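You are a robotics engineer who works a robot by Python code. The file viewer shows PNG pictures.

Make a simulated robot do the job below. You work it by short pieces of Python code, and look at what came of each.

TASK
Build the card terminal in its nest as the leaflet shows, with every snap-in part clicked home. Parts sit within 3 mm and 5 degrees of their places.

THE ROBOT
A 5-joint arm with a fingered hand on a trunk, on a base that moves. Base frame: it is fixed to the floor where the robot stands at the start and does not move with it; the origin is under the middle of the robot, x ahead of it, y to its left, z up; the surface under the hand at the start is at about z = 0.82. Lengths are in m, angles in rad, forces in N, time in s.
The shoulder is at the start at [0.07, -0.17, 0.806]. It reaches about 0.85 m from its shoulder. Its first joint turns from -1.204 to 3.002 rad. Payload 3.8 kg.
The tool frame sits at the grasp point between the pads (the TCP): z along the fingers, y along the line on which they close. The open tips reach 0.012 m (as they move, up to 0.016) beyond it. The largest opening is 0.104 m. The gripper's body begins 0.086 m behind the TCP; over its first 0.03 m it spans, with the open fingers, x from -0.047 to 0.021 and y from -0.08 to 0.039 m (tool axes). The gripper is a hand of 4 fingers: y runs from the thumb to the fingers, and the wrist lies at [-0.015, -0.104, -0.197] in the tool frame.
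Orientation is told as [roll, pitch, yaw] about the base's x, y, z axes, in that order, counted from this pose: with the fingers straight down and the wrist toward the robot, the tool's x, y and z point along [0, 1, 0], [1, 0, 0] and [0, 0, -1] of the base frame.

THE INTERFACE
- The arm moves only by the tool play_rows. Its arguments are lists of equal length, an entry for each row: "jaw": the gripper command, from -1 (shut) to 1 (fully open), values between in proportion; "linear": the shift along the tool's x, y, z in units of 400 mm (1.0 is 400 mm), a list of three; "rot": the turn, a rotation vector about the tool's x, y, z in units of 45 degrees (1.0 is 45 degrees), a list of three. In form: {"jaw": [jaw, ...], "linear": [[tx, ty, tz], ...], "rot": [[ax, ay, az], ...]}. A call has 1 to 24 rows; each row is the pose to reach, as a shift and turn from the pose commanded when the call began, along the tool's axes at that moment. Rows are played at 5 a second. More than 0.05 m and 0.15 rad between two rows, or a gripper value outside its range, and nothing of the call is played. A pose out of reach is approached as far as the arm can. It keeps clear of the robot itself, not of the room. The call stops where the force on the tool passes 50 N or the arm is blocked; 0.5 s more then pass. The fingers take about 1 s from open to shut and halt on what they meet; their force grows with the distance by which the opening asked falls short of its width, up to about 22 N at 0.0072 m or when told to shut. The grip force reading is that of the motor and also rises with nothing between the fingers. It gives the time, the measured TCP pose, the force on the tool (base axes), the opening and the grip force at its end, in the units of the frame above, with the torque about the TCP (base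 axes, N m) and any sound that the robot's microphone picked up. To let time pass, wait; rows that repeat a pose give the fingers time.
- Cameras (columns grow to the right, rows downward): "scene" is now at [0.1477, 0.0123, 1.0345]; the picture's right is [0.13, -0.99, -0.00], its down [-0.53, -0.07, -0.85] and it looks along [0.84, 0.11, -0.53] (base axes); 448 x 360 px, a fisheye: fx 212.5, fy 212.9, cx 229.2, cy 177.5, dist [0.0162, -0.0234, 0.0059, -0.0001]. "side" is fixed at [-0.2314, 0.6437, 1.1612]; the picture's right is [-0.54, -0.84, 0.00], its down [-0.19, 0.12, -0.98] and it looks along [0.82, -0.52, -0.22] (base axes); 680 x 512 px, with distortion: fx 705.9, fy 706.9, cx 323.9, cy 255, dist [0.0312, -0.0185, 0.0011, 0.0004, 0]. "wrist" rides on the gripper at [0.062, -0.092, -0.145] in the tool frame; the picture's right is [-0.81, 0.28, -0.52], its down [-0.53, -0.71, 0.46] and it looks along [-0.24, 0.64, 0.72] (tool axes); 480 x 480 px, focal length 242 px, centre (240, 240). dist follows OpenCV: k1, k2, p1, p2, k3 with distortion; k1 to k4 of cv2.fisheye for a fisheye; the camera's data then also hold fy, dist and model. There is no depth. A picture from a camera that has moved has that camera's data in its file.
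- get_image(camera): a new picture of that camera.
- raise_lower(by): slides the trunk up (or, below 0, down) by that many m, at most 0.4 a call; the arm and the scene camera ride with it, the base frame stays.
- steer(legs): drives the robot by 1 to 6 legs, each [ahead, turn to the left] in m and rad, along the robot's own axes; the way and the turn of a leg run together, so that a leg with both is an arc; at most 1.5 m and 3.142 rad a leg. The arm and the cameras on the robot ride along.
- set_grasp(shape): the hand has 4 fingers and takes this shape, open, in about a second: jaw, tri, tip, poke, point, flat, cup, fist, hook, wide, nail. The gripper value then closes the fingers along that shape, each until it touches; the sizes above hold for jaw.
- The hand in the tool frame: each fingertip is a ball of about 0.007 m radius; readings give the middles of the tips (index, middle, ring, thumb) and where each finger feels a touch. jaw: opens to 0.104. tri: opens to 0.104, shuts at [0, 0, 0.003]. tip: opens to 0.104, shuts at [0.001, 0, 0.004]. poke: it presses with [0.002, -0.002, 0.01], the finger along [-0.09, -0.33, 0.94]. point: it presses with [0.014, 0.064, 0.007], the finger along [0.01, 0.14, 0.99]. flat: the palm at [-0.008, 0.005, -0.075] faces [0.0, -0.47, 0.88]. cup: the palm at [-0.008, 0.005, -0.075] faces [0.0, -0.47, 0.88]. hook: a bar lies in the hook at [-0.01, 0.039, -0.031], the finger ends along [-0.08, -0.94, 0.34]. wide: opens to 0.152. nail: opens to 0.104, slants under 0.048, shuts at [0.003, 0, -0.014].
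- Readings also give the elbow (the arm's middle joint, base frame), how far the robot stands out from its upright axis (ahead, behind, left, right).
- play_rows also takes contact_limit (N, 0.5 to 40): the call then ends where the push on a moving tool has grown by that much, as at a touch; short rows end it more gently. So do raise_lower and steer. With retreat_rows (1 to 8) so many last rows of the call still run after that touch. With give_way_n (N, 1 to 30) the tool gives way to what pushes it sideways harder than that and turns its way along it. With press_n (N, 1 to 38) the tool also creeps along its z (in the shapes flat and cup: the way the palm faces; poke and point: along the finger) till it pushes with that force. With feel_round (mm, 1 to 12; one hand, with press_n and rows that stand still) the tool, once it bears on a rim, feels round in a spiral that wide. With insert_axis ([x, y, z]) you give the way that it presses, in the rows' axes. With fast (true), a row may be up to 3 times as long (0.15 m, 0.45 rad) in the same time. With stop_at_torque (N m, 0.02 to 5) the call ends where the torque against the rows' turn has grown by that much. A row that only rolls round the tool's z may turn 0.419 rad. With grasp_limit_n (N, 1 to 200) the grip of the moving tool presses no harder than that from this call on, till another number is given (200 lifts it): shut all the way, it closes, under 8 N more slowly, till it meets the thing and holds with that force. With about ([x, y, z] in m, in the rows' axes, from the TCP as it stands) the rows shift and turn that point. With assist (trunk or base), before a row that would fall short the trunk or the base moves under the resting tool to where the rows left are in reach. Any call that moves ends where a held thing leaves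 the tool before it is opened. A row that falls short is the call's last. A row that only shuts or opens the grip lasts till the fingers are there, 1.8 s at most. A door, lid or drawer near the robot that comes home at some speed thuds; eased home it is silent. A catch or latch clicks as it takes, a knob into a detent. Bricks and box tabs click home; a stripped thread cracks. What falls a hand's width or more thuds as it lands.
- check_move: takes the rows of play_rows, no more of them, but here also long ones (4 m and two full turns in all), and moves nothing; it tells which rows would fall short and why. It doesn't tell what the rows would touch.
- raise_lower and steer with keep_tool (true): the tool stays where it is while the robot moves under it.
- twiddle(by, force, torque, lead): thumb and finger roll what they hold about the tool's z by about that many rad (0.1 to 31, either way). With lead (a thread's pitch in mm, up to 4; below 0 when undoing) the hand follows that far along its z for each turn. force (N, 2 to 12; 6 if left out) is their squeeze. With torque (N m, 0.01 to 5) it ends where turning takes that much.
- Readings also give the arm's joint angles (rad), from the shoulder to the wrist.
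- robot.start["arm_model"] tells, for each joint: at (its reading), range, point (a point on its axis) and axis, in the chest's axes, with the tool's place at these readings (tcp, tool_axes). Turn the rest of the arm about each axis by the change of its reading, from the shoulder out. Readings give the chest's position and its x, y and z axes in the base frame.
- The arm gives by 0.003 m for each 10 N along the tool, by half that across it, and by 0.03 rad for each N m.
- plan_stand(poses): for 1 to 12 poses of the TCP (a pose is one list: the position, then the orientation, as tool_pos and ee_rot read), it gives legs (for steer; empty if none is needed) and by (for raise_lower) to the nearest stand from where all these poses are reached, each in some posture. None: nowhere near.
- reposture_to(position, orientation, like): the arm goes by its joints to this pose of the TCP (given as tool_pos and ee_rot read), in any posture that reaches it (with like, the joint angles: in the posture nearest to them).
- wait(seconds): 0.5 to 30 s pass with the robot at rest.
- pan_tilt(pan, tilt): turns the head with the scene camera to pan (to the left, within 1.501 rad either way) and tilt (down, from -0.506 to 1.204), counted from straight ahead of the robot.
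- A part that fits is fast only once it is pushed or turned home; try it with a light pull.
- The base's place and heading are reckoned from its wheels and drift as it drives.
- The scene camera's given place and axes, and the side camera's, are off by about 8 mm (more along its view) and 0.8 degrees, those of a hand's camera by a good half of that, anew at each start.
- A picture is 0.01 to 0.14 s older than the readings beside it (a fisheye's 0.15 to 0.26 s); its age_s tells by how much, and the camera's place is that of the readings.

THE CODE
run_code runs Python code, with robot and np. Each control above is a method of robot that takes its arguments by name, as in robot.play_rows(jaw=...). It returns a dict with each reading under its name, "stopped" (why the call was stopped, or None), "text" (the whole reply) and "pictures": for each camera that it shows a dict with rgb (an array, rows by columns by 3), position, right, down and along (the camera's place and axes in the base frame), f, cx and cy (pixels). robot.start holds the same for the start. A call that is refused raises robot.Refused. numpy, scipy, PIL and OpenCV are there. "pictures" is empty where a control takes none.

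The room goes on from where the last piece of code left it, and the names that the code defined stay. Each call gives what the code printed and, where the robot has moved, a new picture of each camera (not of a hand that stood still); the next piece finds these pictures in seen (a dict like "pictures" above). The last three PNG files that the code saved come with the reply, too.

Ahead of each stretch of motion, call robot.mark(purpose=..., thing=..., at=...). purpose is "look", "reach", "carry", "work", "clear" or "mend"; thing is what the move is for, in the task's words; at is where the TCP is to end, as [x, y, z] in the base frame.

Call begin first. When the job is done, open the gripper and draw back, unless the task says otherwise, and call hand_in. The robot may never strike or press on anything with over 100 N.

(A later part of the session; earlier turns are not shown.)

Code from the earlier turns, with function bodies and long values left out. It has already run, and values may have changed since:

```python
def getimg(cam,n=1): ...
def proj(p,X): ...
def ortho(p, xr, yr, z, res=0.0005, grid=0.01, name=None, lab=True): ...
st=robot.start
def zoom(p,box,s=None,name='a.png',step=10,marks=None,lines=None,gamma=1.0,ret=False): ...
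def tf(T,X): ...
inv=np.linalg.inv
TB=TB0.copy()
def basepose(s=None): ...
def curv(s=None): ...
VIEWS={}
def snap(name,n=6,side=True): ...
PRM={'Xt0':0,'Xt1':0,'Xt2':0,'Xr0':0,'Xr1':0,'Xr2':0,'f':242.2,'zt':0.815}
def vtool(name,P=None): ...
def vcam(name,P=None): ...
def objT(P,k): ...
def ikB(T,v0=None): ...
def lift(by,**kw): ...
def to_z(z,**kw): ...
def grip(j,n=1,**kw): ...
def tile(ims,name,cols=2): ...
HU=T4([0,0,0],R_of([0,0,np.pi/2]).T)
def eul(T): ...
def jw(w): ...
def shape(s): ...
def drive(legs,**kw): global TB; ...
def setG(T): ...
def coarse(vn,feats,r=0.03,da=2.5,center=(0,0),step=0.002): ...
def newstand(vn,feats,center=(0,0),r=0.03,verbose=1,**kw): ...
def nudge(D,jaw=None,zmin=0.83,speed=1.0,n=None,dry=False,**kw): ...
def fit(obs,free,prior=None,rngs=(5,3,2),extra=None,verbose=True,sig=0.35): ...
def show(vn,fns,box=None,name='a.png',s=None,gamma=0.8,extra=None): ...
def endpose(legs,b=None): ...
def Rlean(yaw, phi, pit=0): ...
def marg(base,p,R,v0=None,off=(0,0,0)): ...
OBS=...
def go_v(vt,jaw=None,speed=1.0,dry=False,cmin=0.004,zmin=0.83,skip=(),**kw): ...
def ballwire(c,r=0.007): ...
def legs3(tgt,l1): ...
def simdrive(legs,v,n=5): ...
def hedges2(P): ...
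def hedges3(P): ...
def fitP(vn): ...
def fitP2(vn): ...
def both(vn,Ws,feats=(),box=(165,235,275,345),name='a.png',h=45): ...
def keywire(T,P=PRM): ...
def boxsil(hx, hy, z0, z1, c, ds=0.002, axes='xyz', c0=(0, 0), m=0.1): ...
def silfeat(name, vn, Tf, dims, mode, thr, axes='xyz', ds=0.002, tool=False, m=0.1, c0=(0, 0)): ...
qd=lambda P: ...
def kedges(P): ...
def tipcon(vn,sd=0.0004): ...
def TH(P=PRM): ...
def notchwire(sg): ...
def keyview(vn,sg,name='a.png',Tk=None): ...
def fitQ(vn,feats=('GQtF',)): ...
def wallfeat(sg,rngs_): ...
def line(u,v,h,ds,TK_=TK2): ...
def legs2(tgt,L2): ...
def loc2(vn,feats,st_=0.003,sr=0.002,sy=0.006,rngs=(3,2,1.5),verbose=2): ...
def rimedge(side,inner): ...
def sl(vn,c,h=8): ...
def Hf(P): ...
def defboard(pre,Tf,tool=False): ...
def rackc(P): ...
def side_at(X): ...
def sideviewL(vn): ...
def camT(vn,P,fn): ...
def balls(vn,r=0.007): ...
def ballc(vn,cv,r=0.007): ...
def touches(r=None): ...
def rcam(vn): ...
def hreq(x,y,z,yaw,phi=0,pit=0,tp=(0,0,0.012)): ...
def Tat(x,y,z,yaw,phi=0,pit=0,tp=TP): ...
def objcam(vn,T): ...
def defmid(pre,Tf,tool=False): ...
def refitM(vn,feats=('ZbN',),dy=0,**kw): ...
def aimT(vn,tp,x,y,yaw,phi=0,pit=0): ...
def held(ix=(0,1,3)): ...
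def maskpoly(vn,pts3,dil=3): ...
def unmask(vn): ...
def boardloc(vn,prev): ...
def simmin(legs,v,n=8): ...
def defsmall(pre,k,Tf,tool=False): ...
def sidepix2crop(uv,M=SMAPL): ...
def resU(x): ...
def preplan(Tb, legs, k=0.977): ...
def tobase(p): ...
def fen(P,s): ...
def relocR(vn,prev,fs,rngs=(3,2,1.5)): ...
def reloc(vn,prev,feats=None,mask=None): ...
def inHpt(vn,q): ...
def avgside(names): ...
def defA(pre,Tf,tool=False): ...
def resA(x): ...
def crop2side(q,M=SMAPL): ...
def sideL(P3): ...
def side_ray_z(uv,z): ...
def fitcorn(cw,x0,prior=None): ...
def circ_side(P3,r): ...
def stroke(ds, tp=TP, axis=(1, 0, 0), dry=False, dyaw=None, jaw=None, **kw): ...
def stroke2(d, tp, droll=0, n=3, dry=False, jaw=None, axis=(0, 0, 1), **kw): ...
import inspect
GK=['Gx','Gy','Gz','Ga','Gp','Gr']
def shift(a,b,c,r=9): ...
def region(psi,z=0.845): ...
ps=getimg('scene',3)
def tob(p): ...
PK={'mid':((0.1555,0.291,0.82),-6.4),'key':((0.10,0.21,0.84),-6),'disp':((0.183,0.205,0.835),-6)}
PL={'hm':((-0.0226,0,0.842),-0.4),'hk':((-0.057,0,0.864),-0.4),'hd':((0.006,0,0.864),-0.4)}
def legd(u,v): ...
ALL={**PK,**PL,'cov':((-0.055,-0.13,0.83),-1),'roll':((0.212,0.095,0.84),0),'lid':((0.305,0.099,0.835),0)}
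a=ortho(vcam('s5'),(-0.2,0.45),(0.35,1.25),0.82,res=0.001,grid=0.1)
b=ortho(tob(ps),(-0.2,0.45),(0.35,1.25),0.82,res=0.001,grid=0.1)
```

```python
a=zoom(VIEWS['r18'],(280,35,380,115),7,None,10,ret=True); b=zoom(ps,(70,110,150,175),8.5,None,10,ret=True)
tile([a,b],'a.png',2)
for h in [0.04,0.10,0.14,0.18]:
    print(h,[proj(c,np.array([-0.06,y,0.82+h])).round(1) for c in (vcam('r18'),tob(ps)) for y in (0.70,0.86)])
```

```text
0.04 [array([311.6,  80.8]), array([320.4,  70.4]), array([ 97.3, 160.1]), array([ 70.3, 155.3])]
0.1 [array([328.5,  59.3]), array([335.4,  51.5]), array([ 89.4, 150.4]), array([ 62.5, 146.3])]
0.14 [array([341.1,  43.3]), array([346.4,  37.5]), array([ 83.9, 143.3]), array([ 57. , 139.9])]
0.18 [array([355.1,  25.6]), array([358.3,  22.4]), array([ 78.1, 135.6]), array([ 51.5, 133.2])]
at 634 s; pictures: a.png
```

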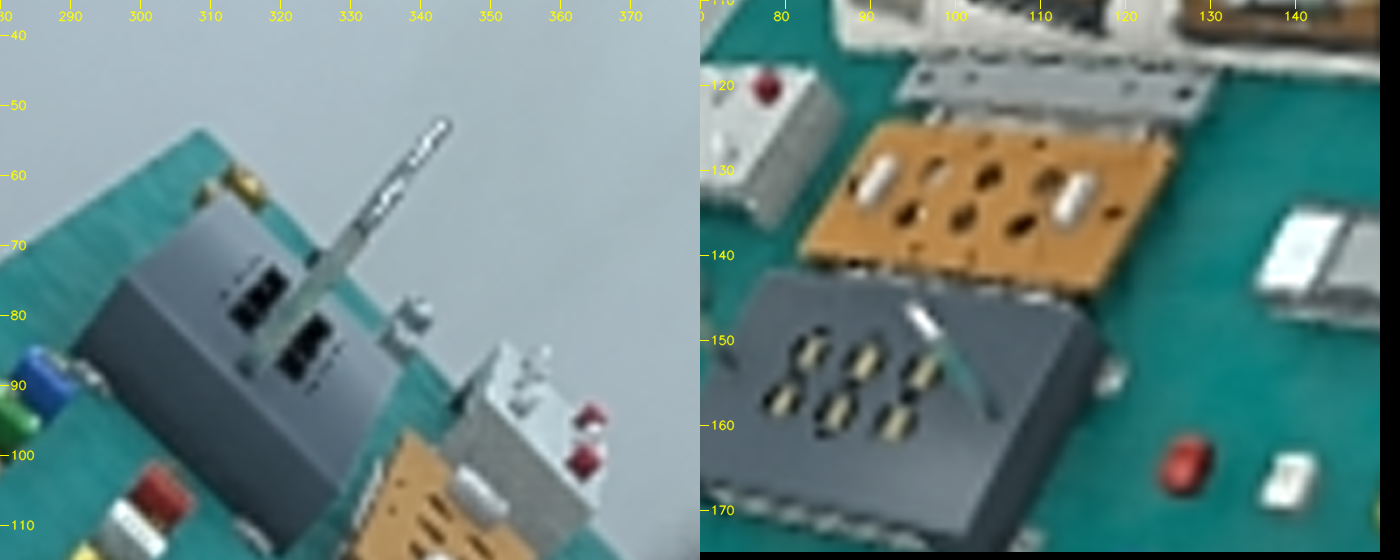

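```python
from scipy.optimize import minimize
OBS['fix']=(-0.055,0.79,0.06,0.13,0,0.135); OBS['fix2']=(0.11,0.85,0.08,0.2,0,0.07); OBS['nleaf']=(0.33,0.8,0.07,0.23,0,0.3); OBS['nleaf0']=(0.24,0.8,0.04,0.23,0,0.12)
def pathpts(legs,b,n=10):
    P=[]; b=np.array(b,float)
    for a,t in legs:
        for s in np.linspace(0,1,n+1)[1:]: P.append(endpose([[a*s,t*s]],b))
        b=np.array([P[-1][0],P[-1][1],np.radians(P[-1][2])])
    return np.array(P)
def legd(u,v): return np.min([np.hypot(u+0.08,v-a) for a in (0.37,0.45,-0.39,-0.47)],0)
def planlegs(goal,x0,dmin=0.392,b=None,wt=0.3):
    b=basepose() if b is None else b
    def L(x): return np.array(x).reshape(-1,2)
    cons=[{'type':'eq','fun':lambda x:(np.array(endpose(L(x),b))-goal)*[1,1,0.01]},{'type':'ineq','fun':lambda x:(lambda P:legd(P[:,0],P[:,1])-dmin)(pathpts(L(x),b))}]
    s=minimize(lambda x:np.sqrt(L(x)[:,0]**2+(wt*L(x)[:,1])**2+1e-6).sum(),np.ravel(x0),constraints=cons,method='SLSQP',options={'maxiter':300})
    return L(s.x),s.fun,s.success
GA=np.array([-0.437,0.642,15.0])
for x0 in ([[0.1,0.8],[0.45,-0.8],[0.05,-0.8]],[[0.05,0.9],[0.55,-1.6]]):
    legs,c,ok=planlegs(GA,x0); P=pathpts(legs,basepose()); print(legs.round(3),c,ok,legd(P[:,0],P[:,1]).min(),P[::5].round(2).tolist())
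    vv=curv(); vv[5]=1.35; print(simmin(legs,vv))
```

```text
[[ 0.093  0.85 ]
 [ 0.417 -0.466]
 [ 0.056 -1.162]] 1.064627051689334 True 0.3920000007537444 [[-0.44, 0.11, 64.47], [-0.43, 0.15, 88.82], [-0.45, 0.23, 105.63], [-0.48, 0.44, 92.27], [-0.47, 0.61, 74.92], [-0.46, 0.63, 41.63]]
((0.0462, 'nleaf', 9), np.float64(1.51), [[0.12, 0.36], [-0.02, 0.62], [-0.17, 0.79], [-0.08, 0.92], [0.06, 0.93], [0.16, 0.61]])
[[ 0.195  1.559]
 [ 0.476 -2.337]] 1.3540651684854894 True 0.39199999846066114 [[-0.44, 0.12, 68.53], [-0.44, 0.21, 113.19], [-0.53, 0.3, 135.52], [-0.57, 0.52, 68.56]]
((0.0467, 'fix', 0), np.float64(2.14), [[0.1, 0.42], [-0.27, 0.81], [-0.54, 0.93], [-0.0, 0.78]])
at 634 s; pictures: none, as the robot has not moved
```

```python
legs,c,ok=planlegs(GA,[[0.1,0.8],[0.45,-0.8],[0.05,-0.8]])
TF=objT(PRM,'F'); pB=tf(TF,np.array([0.0068,0,0]))
robot.mark(purpose="mend",thing="midframe",at=tobase([pB[0],pB[1],0.82]))
r=lift(1.35-curv()[5])
r=drive([[a/0.985,t*1.028] for a,t in legs]); snap('s6')
print(basepose())
```

```text
t 635.8 stop None | tcp [ 140.9  289.4 1000.6] rpy [-0.29  0.4  89.21] | F [-0.4, 0.1, -0.3] M [0.03, -0.02, 0.0] | w 0.0 gf 5.3 | base [-446.3  100.7] 59.6 chest 1.3501
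odometry [-441.9983  644.4169] 12.030406687729483 commanded -445.07396854606793 648.9849056909945 13.749912308354299
t 643.6 stop None | tcp [  98.   356.  1000.1] rpy [-0.29  0.4  43.07] | F [0.2, 0.7, 0.1] M [0.0, 0.01, -0.01] | w 0.0 gf 5.5 | base [-445.1  649. ] 13.45 chest 1.3497
[-0.4451  0.649   0.2347]
at 644 s; pictures: scene, wrist, side
```

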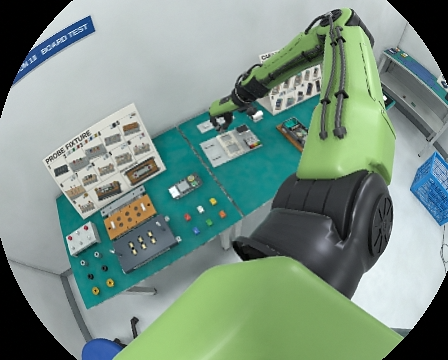

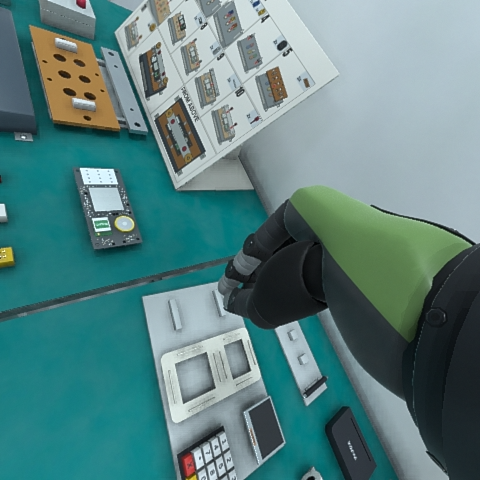

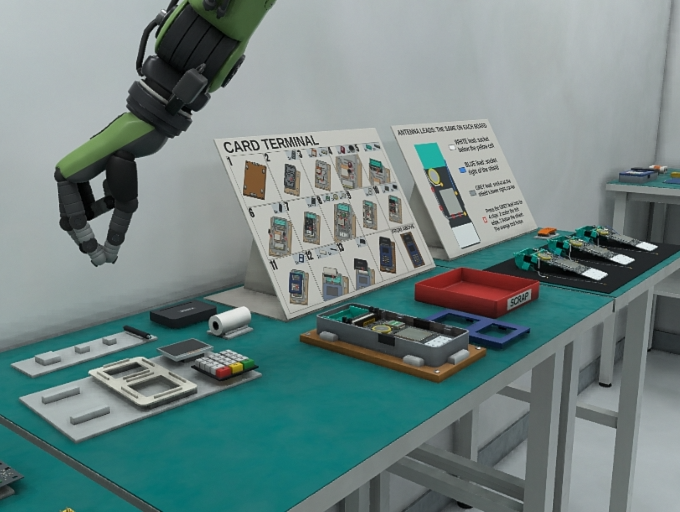

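```python
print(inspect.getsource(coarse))
newstand('s6',['ZtL','ZtF','FtL','FtF','FfF','FfL','FnL','FnN','FtN','FnF','FnR','FtR','FfN','FfR'],center=(0.15,0.3),r=0.04)
show('s6',['ZtL','ZtF','FtL','FtF','FfF','FfL','FnL','FnN','FtN','FnF','FnR','FtR','FfN','FfR'],(120,260,380,480),'a.png',4)
b=basepose(); e=(b[0],b[1],np.degrees(b[2]))
o=[marg(e,p,Rlean(y,0)) for p,y in ALL.values()]
print(' '.join('%s %5.2f h%.2f |'%(k,m,vv[5]) if m>0 else k+' - ' for k,(m,vv) in zip(ALL,o)))
```

```text
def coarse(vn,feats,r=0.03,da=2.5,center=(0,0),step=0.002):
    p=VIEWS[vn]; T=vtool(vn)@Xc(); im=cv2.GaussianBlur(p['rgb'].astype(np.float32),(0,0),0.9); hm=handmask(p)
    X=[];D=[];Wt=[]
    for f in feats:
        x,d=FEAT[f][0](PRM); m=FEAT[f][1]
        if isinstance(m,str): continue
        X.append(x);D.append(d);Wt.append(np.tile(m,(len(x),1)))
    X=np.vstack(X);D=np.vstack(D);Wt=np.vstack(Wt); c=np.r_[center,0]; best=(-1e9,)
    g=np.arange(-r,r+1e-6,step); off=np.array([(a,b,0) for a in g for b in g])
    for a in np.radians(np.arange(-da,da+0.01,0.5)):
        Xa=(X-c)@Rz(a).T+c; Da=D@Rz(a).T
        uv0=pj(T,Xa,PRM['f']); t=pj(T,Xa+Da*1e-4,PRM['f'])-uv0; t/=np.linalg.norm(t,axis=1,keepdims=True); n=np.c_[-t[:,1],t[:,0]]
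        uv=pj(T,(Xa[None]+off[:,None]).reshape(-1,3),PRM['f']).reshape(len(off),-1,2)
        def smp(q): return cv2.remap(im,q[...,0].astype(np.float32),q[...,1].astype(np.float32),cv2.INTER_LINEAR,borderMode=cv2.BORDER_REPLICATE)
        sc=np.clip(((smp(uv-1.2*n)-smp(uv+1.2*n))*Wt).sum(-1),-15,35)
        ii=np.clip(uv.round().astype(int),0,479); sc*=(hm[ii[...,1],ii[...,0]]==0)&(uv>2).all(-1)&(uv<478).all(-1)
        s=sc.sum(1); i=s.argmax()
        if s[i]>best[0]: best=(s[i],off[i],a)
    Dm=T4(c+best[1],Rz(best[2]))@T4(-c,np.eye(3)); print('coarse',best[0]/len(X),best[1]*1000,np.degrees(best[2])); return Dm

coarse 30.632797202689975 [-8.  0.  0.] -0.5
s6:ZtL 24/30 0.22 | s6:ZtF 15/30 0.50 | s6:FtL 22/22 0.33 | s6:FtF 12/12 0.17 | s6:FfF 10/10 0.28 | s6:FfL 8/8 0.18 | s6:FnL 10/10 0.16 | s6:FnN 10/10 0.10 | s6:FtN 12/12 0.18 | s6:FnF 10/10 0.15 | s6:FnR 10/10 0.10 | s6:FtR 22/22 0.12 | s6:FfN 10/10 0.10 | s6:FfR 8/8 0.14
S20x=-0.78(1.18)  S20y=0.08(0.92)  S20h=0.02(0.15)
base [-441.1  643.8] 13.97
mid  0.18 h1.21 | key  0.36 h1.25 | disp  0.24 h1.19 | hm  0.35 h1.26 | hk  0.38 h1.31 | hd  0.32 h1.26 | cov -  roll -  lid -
at 644 s; pictures: a.png
```

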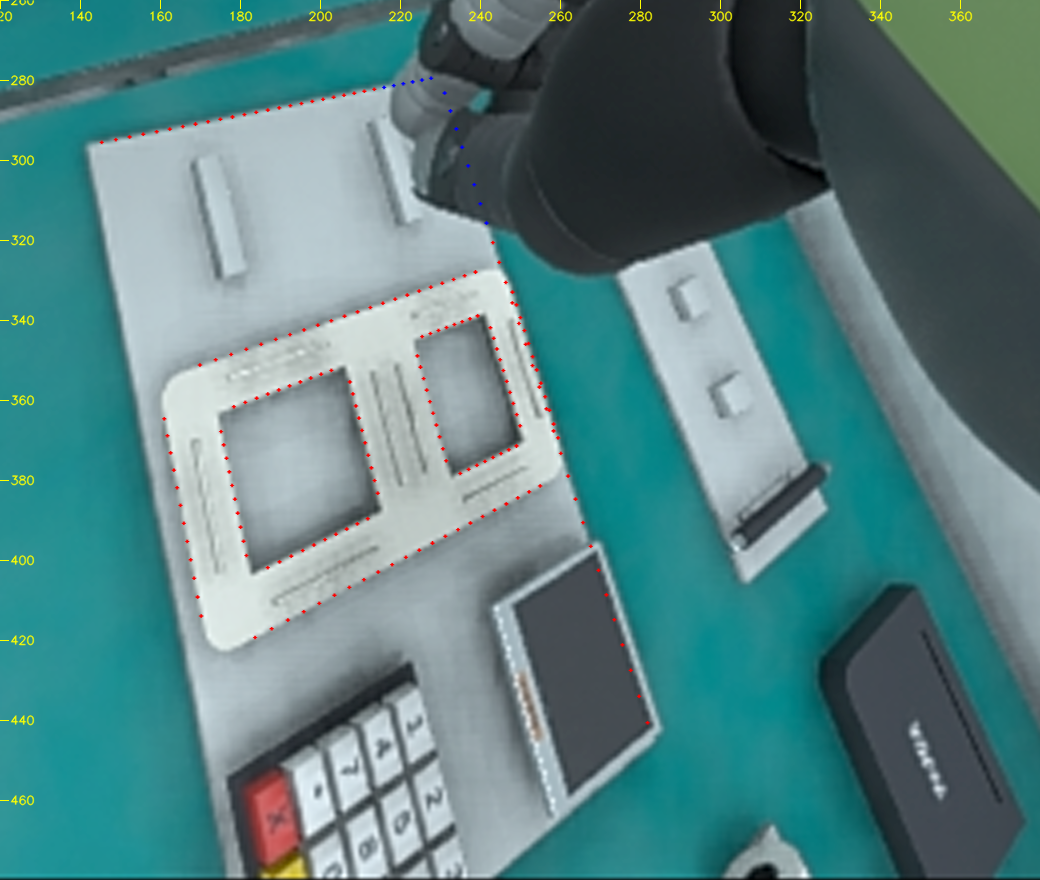

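```python
r=shape('nail'); r=grip(jw(0.035),2,grasp_limit_n=5); snap('s7',side=False); VIEWS['s7']['side']=getimg('side',10)
zoom(VIEWS['s7']['side'],(40,170,170,285),10,'a.png',10,gamma=0.7)
```

```text
t 644.5 stop None | tcp [104.4 355.2 999.9] rpy [-0.29  0.4  43.59] | F [-1.1, -0.1, 0.7] M [0.01, 0.02, -0.02] | w 0.0954 gf 0.1 | base [-441.2  643.6] 13.97 chest 1.35
   tips [[0.0023, 0.0551, 0.0037], [-0.0087, -0.005, -0.0454], [-0.0249, -0.0072, -0.0559], [-0.0008, -0.0547, 0.003]]
t 646.8 stop None | tcp [ 104.4  355.3 1000. ] rpy [-0.29  0.4  43.59] | F [0.1, -0.1, -1.1] M [-0.02, 0.0, -0.01] | w 0.0356 gf 0.0 | base [-441.2  643.5] 13.97 chest 1.35
   >> mean force: [0.07, -0.01, 0.06]
   >> joints allow a turn about the tool's z of: [0.0, 0.0]
   tips [[0.0024, 0.0231, -0.0138], [-0.0093, -0.0048, -0.0465], [-0.0255, -0.0072, -0.0549], [0.0019, -0.0259, -0.0153]]
at 647 s; pictures: scene, wrist, side, a.png
```

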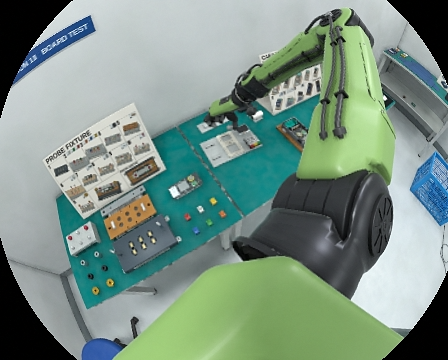

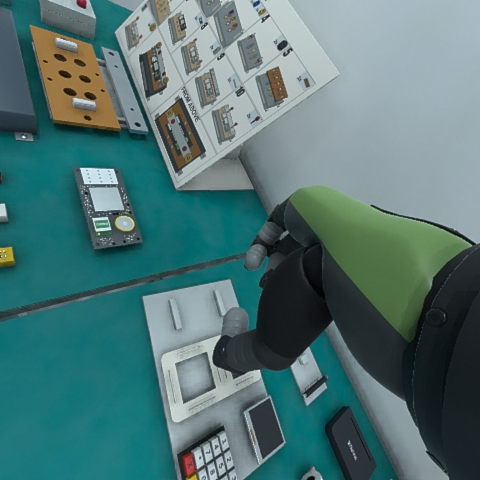

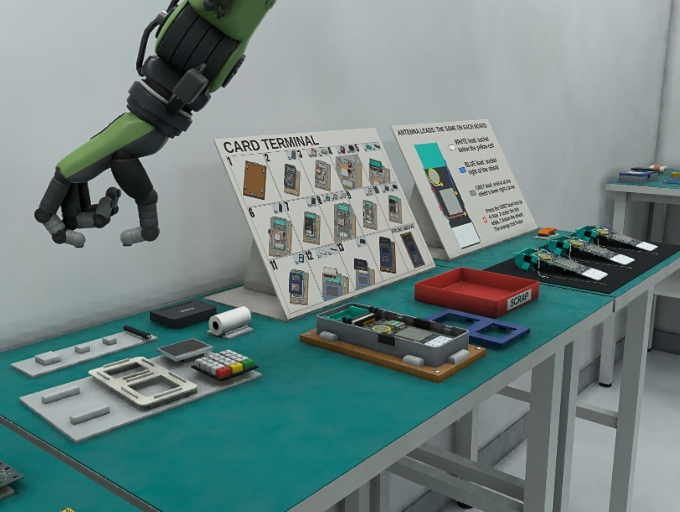

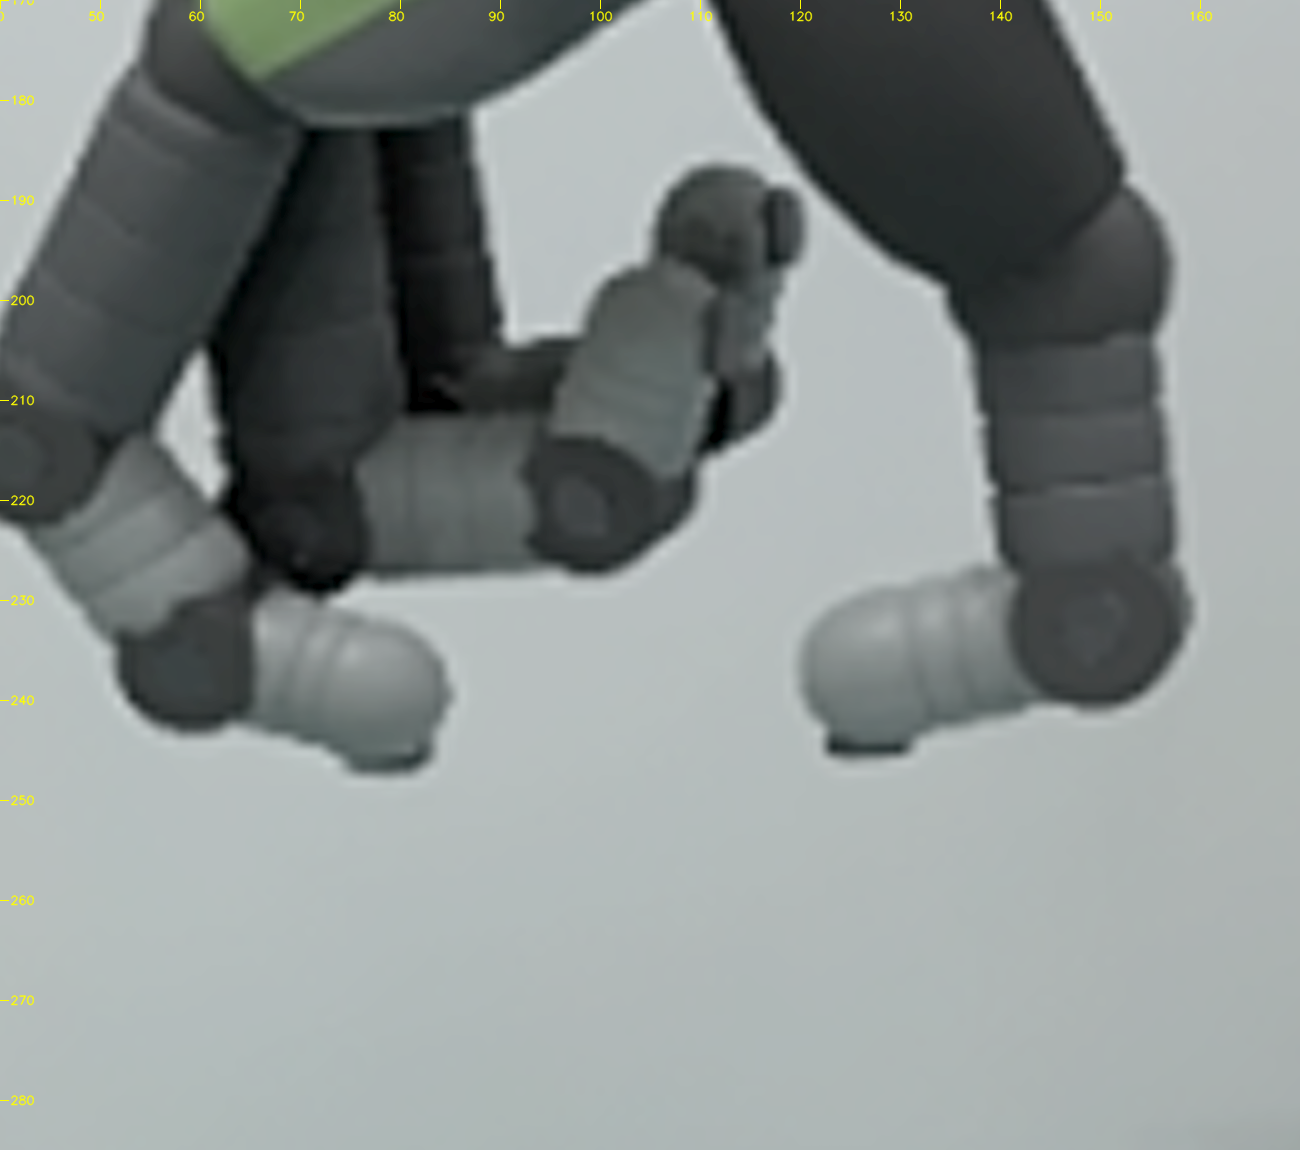

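```python
TNL=(0.0023,-0.0012,-0.007)
TF=objT(PRM,'F'); pB=tf(TF,np.array([0.0068,0,0])); yF=np.degrees(PRM['Fa'])
Tb=Tat(pB[0],pB[1],0.86,yF,0,-1.7,tp=TNL); v=ikB(inv(TB)@Tb); print(v.round(3))
go_v(v,dry=True)
r=go_v(v,jaw=jw(0.0305),speed=0.8)
r=to_z(0.845); snap('s8')
loc2('s8',['ZtL','FtL','FfL','FnL','FnN','FtN','FnF','FnR','FtR','FfN','FfR','FtF','FfF'],st_=0.004,sr=0.004,rngs=(5,3,2,1.5))
print(eul(inv(TF)@vtool('s8')), tf(inv(TF)@vtool('s8'),np.array(TNL))*1000, st['fingertips'])
```

```text
[-1.069  2.138  1.639 -0.329  2.435  1.233]
rows 8 z min 0.9708 max 0.9969 end 0.9708 (0.1246, 'rack', 0) every row is in reach
rows 10 z min 0.9708 max 0.9979 end 0.9708 (0.1246, 'rack', 0) every row is in reach
t 649.2 stop None | tcp [155.9 288.1 970.8] rpy [ 0.06 -1.72 -6.26] | F [-0.5, -0.6, -1.0] M [0.0, 0.01, -0.03] | w 0.0314 gf 0.1 | base [-441.2  643.6] 13.93 chest 1.35
   >> joints allow a turn about the tool's z of: [0.0, 0.0]
t 651.2 stop None | tcp [156.5 288.5 846.7] rpy [-0.06 -1.66 -6.26] | F [0.6, 0.5, 0.2] M [-0.04, 0.0, 0.04] | w 0.0314 gf 0.0 | base [-441.2  643.5] 13.94 chest 1.2252
s8:ZtL 27/30 0.17 | s8:FtL 22/22 0.18 | s8:FfL 8/8 0.18 | s8:FnL 10/10 0.15 | s8:FnN 10/10 0.10 | s8:FtN 12/12 0.28 | s8:FnF 6/10 0.35 | s8:FnR 3/10 0.10 | s8:FtR 5/22 0.10 | s8:FfN 8/10 0.06 | s8:FfR 3/8 0.31 | s8:FtF 7/12 0.15 | s8:FfF 5/10 0.52
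s8.t0=1.29(0.08)  s8.t1=0.70(0.10)  s8.t2=-1.02(0.18)  s8.r0=-0.40(0.14)  s8.r1=0.05(0.14)  s8.r2=-0.10(0.08)
[ 9.35 -1.58 13.87] mm [178.34   0.46  90.01] deg [ 7.9521  0.7774 20.813 ] [[0.0019, 0.022, -0.0135], [-0.0093, -0.0048, -0.0465], [-0.0255, -0.0072, -0.0549], [0.0022, -0.0225, -0.0148]]
at 651 s; pictures: scene, wrist, side
```

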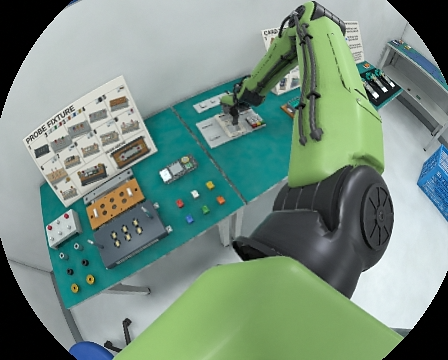

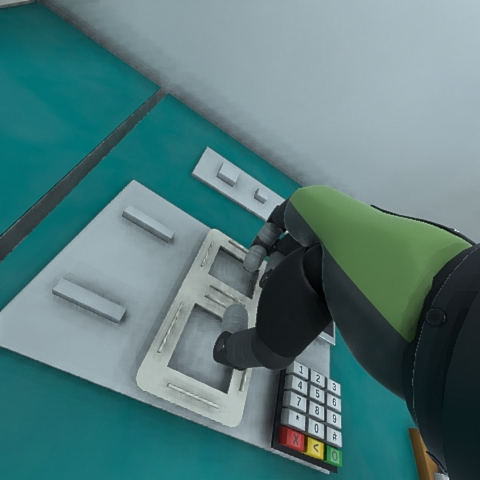

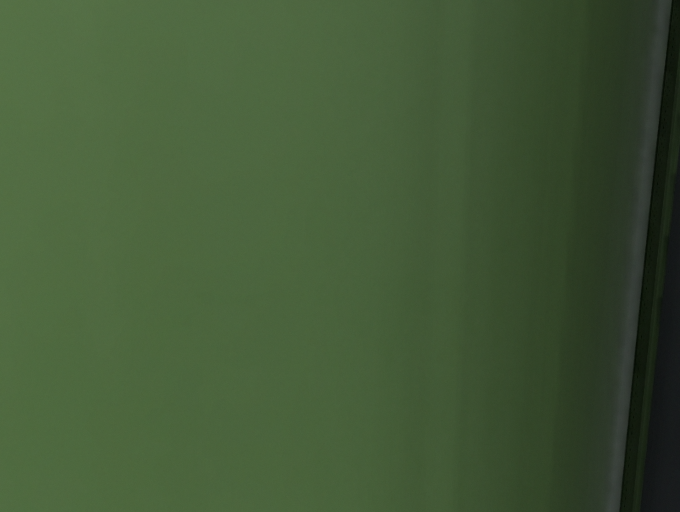

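```python
TNL=(0.0015,0.0006,-0.007)
D=aimT('s8',TNL,pB[0],pB[1],yF,0,-1.7); r=nudge(D,zmin=0.82)
r=to_z(0.8325); snap('s9')
MF=['ZtL','FtL','FfL','FnL','FnN','FtN','FnF','FnR','FtR','FfN','FfR','FtF','FfF']
relocR('s9','s8',MF)
print(eul(inv(TF)@vtool('s9')), tf(inv(TF)@vtool('s9'),np.array(TNL))*1000, st['fingertips'])
show('s9',MF,(130,200,300,420),'a.png',5)
```

```text
nudge mm [-2.92  0.4   0.51] chest off 0.3
t 651.7 stop None | tcp [153.5 289.5 846.4] rpy [ 0.29 -1.72 -6.43] | F [0.6, -0.9, 0.2] M [-0.01, 0.01, 0.03] | w 0.0314 gf 0.1 | base [-441.2  643.8] 13.93 chest 1.2252
   >> joints allow a turn about the tool's z of: [0.0, 0.0]
t 652.6 stop None | tcp [153.4 289.4 833.8] rpy [ 0.06 -1.6  -6.43] | F [0.1, 1.0, 0.4] M [-0.01, -0.01, 0.01] | w 0.0314 gf 0.1 | base [-441.3  643.7] 13.94 chest 1.2126
s9:ZtL 27/30 0.11 | s9:FtL 22/22 0.16 | s9:FfL 8/8 0.24 | s9:FnL 10/10 0.23 | s9:FnN 10/10 0.12 | s9:FtN 12/12 0.15 | s9:FnF 4/10 0.14 | s9:FnR 2/10 0.11 | s9:FtR 5/22 0.52 | s9:FfN 8/10 0.09 | s9:FfR 0/8 0.00 | s9:FtF 7/12 0.53 | s9:FfF 4/10 0.15
s9.t0=1.72(0.07)  s9.t1=0.55(0.06)  s9.t2=-1.10(0.15)  s9.r0=-0.39(0.09)  s9.r1=0.07(0.09)  s9.r2=-0.16(0.08)
[ 6.63 -1.19  0.89] mm [178.43   0.34  89.79] deg [7.0432 0.3484 7.892 ] [[0.0019, 0.022, -0.0135], [-0.0093, -0.0048, -0.0465], [-0.0255, -0.0072, -0.0549], [0.0022, -0.0225, -0.0148]]
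at 653 s; pictures: scene, wrist, side, a.png
```

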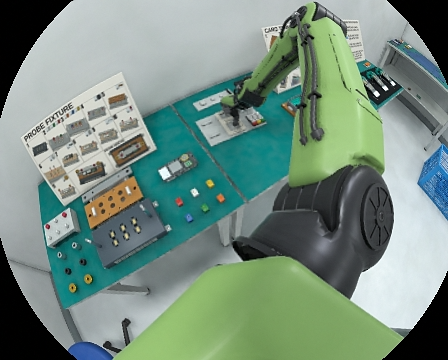

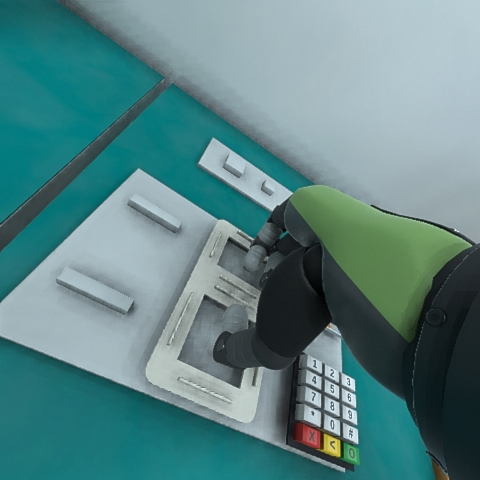

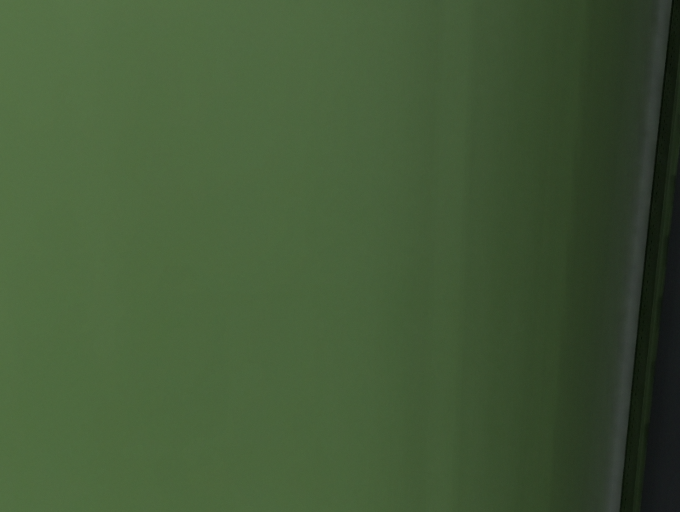

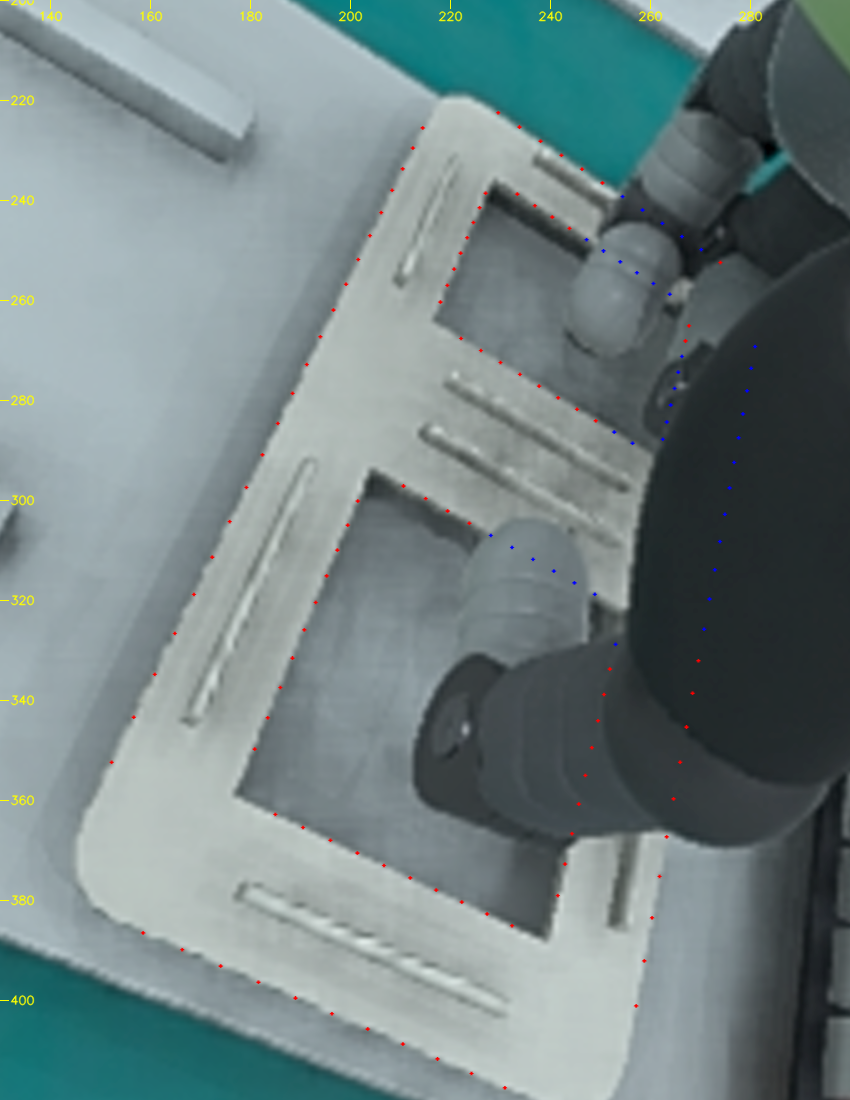

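```python
r=lift(-0.0102,contact_limit=1.8); print(touches()); snap('s10')
relocR('s10','s9',MF)
print(eul(inv(TF)@vtool('s10')), tf(inv(TF)@vtool('s10'),np.array(TNL))*1000, st['fingertips'])
zoom(VIEWS['s10'],(190,220,300,380),7,'a.png',10,gamma=0.7)
```

```text
t 653.8 stop None | tcp [154.5 288.2 823.2] rpy [ 0.17 -1.6  -6.43] | F [-0.5, -0.2, 0.6] M [0.0, 0.01, 0.02] | w 0.0314 gf 0.0 | base [-441.2  643.6] 13.94 chest 1.203
[None, None, None, None]
s10:ZtL 27/30 0.11 | s10:FtL 22/22 0.19 | s10:FfL 8/8 0.18 | s10:FnL 10/10 0.21 | s10:FnN 10/10 0.18 | s10:FtN 12/12 0.26 | s10:FnF 4/10 0.13 | s10:FnR 2/10 0.25 | s10:FtR 4/22 0.32 | s10:FfN 8/10 0.12 | s10:FfR 0/8 0.00 | s10:FtF 5/12 0.12 | s10:FfF 4/10 0.19
s10.t0=0.24(0.08)  s10.t1=0.95(0.05)  s10.t2=-1.11(0.15)  s10.r0=-0.40(0.09)  s10.r1=0.10(0.09)  s10.r2=-0.12(0.07)
[ 6.35 -2.   -9.73] mm [178.45   0.24  89.83] deg [ 6.7641 -0.4748 -2.7191] [[0.0019, 0.022, -0.0135], [-0.0093, -0.0048, -0.0465], [-0.0255, -0.0072, -0.0549], [0.0022, -0.0225, -0.0148]]
at 654 s; pictures: scene, wrist, side, a.png
```

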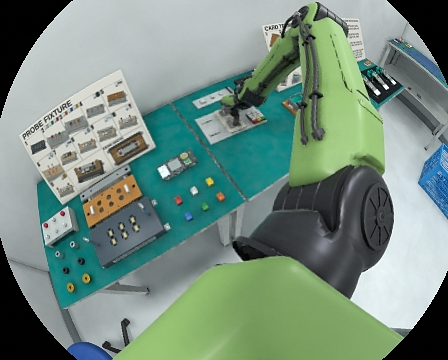

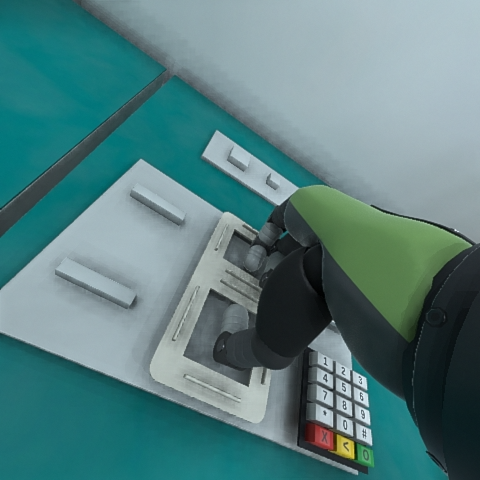

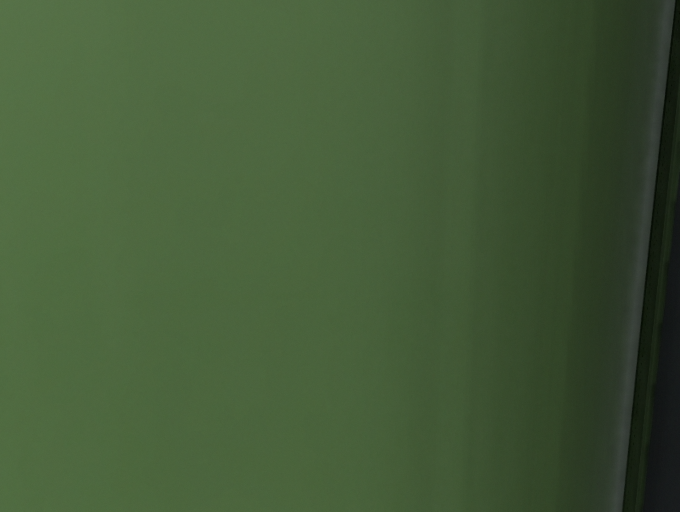

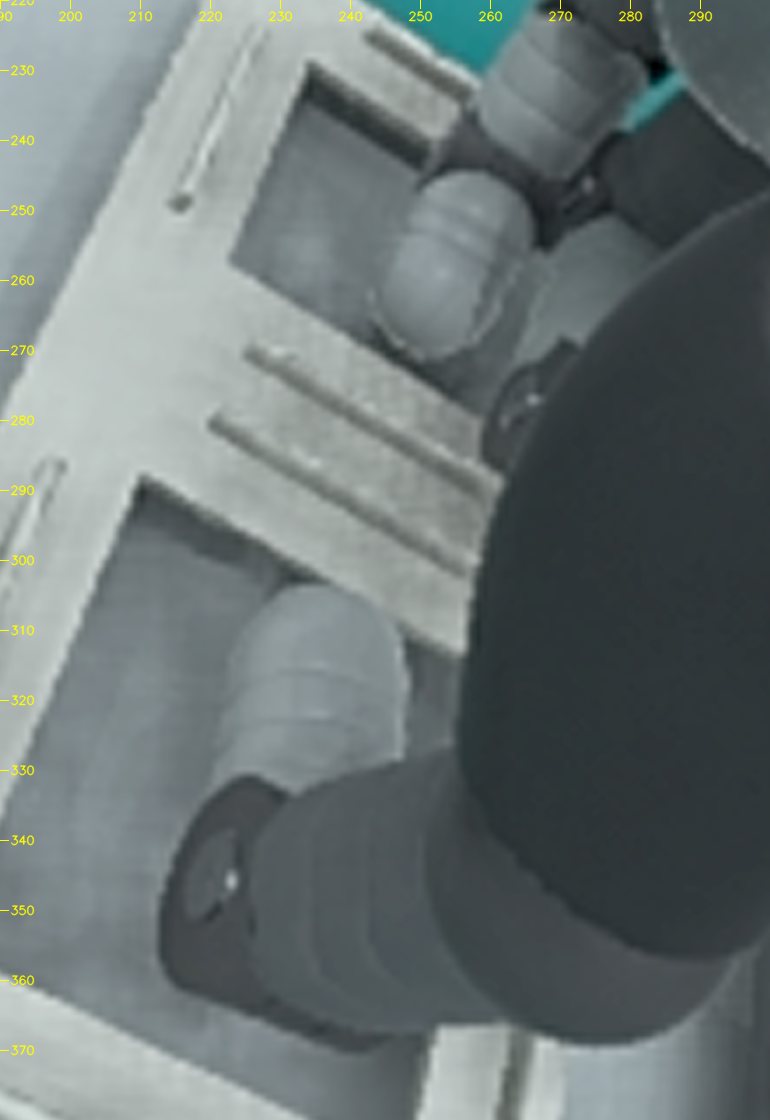

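```python
r=grip(-1,3,grasp_limit_n=5); print(touches()); snap('s11')
setG(inv(HU)@inv(vtool('s10'))@TF)
GFF=['GFtL','GFtN','GFtR','GFnL','GFnN','GFnF','GFnR','GFfL','GFfN','GFfF','GFtF']
fit([('s10',f) for f in GFF],GK,rngs=(3,2,1.5))
fit([('s11',f) for f in GFF],GK,rngs=(3,2,1.5))
zoom(VIEWS['s11'],(190,220,300,380),7,'a.png',10,gamma=0.7)
```

```text
t 655.3 stop None | tcp [153.1 288.4 823.8] rpy [ 0.17 -1.72 -6.43] | F [-1.0, 0.1, 3.1] M [0.03, 0.0, -0.03] | w 0.0213 gf 5.3 | base [-441.3  643.6] 13.95 chest 1.2032
   >> mean force: [-0.22, -0.33, 1.16]
   >> touch: [[0.0017, 0.0131, -0.0103], -, -, [0.0037, -0.0133, -0.0114]]
   >> joints allow a turn about the tool's z of: [0.0, 0.0]
   tips [[0.0028, 0.0177, -0.0139], [-0.0087, -0.004, -0.0564], [-0.0248, -0.0055, -0.063], [0.0034, -0.018, -0.0152]]
[[0.0017, 0.0131, -0.0103], None, None, [0.0037, -0.0133, -0.0114]]
s10:GFtL 22/22 0.14 | s10:GFtN 12/12 0.20 | s10:GFtR 4/22 0.39 | s10:GFnL 10/10 0.09 | s10:GFnN 10/10 0.18 | s10:GFnF 4/10 0.08 | s10:GFnR 2/10 0.25 | s10:GFfL 8/8 0.11 | s10:GFfN 7/10 0.13 | s10:GFfF 4/10 0.12 | s10:GFtF 5/12 0.09
Gx=-1.78(0.14)  Gy=-5.99(0.13)  Gz=9.67(0.30)  Ga=90.04(0.12)  Gp=1.35(0.33)  Gr=-0.48(0.57)
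s11:GFtL 22/22 0.12 | s11:GFtN 12/12 0.14 | s11:GFtR 4/22 0.07 | s11:GFnL 10/10 0.10 | s11:GFnN 10/10 0.16 | s11:GFnF 3/10 0.15 | s11:GFnR 3/10 0.13 | s11:GFfL 8/8 0.13 | s11:GFfN 3/10 0.16 | s11:GFfF 4/10 0.14 | s11:GFtF 5/12 0.10
Gx=-1.93(0.14)  Gy=-6.40(0.13)  Gz=8.97(0.31)  Ga=90.38(0.12)  Gp=1.38(0.34)  Gr=-0.56(0.57)
at 655 s; pictures: scene, wrist, side, a.png
```

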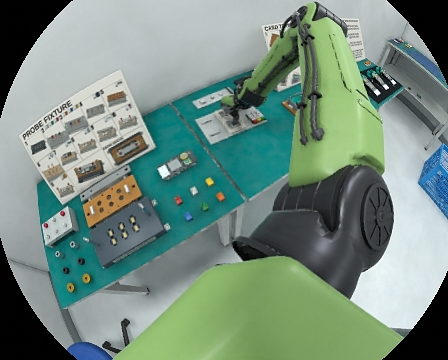

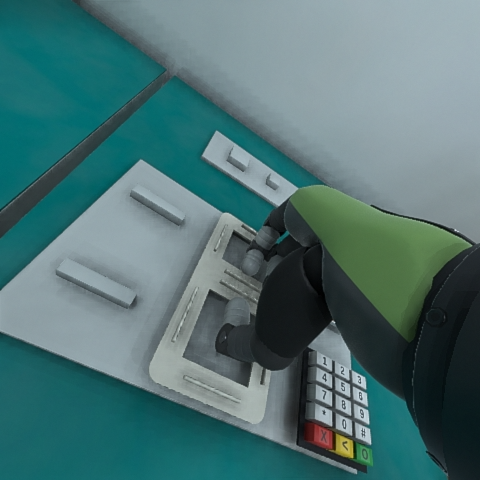

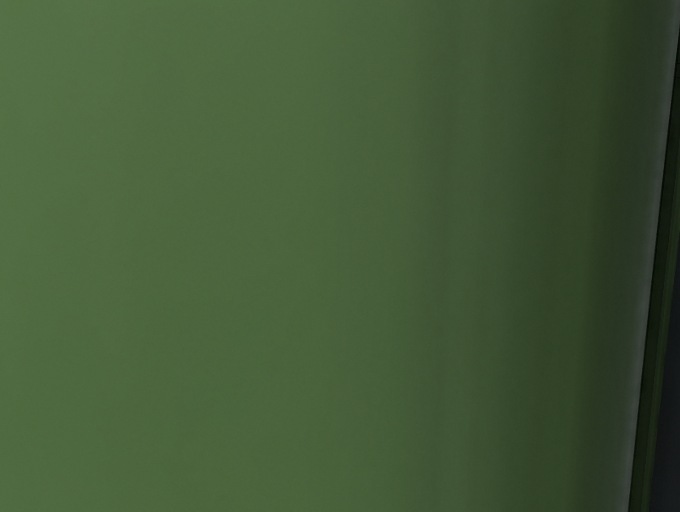

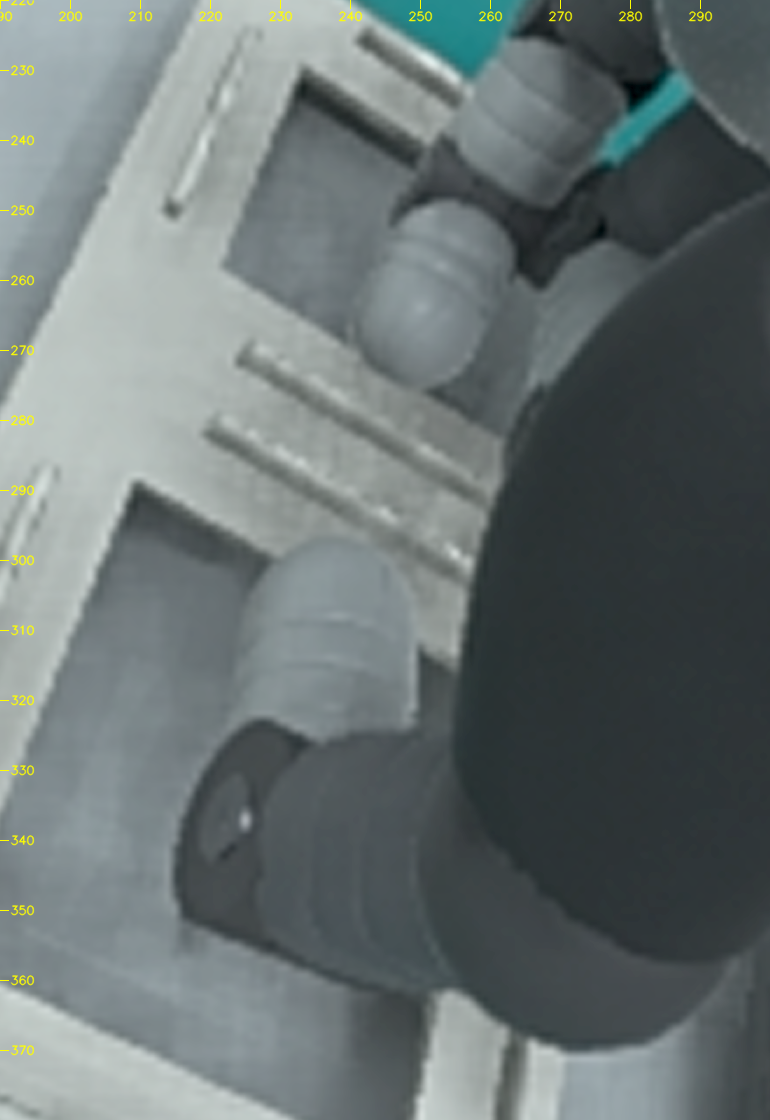

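```python
robot.mark(purpose="carry",thing="midframe",at=tobase([-0.0226,0.0,0.843]))
r=lift(0.007,contact_limit=10); print(touches(),st['fingertips']); snap('s12')
fit([('s12',f) for f in GFF],GK,rngs=(4,3,2,1.5))
zoom(VIEWS['s12'],(190,220,300,380),7,'a.png',10,gamma=0.7)
```

```text
t 656.5 stop None | tcp [153.9 287.3 829.4] rpy [ 0.52 -2.01 -6.08] | F [-0.5, 0.2, -1.3] M [0.03, 0.03, -0.03] | w 0.0207 gf 5.0 | base [-441.4  643.3] 13.96 chest 1.2062
   >> touch: [[0.0014, 0.0129, -0.0105], -, -, [0.0042, -0.0132, -0.0097]]
[[0.0014, 0.0129, -0.0105], None, None, [0.0042, -0.0132, -0.0097]] [[0.0028, 0.0177, -0.0139], [-0.0087, -0.004, -0.0564], [-0.0254, -0.0062, -0.0641], [0.003, -0.018, -0.0154]]
s12:GFtL 22/22 0.12 | s12:GFtN 12/12 0.20 | s12:GFtR 4/22 0.09 | s12:GFnL 10/10 0.07 | s12:GFnN 10/10 0.11 | s12:GFnF 3/10 0.26 | s12:GFnR 3/10 0.24 | s12:GFfL 8/8 0.13 | s12:GFfN 3/10 0.18 | s12:GFfF 4/10 0.48 | s12:GFtF 5/12 0.10
Gx=-1.99(0.14)  Gy=-6.39(0.13)  Gz=8.59(0.32)  Ga=90.15(0.12)  Gp=1.15(0.36)  Gr=-1.17(0.61)
at 656 s; pictures: scene, wrist, side, a.png
```

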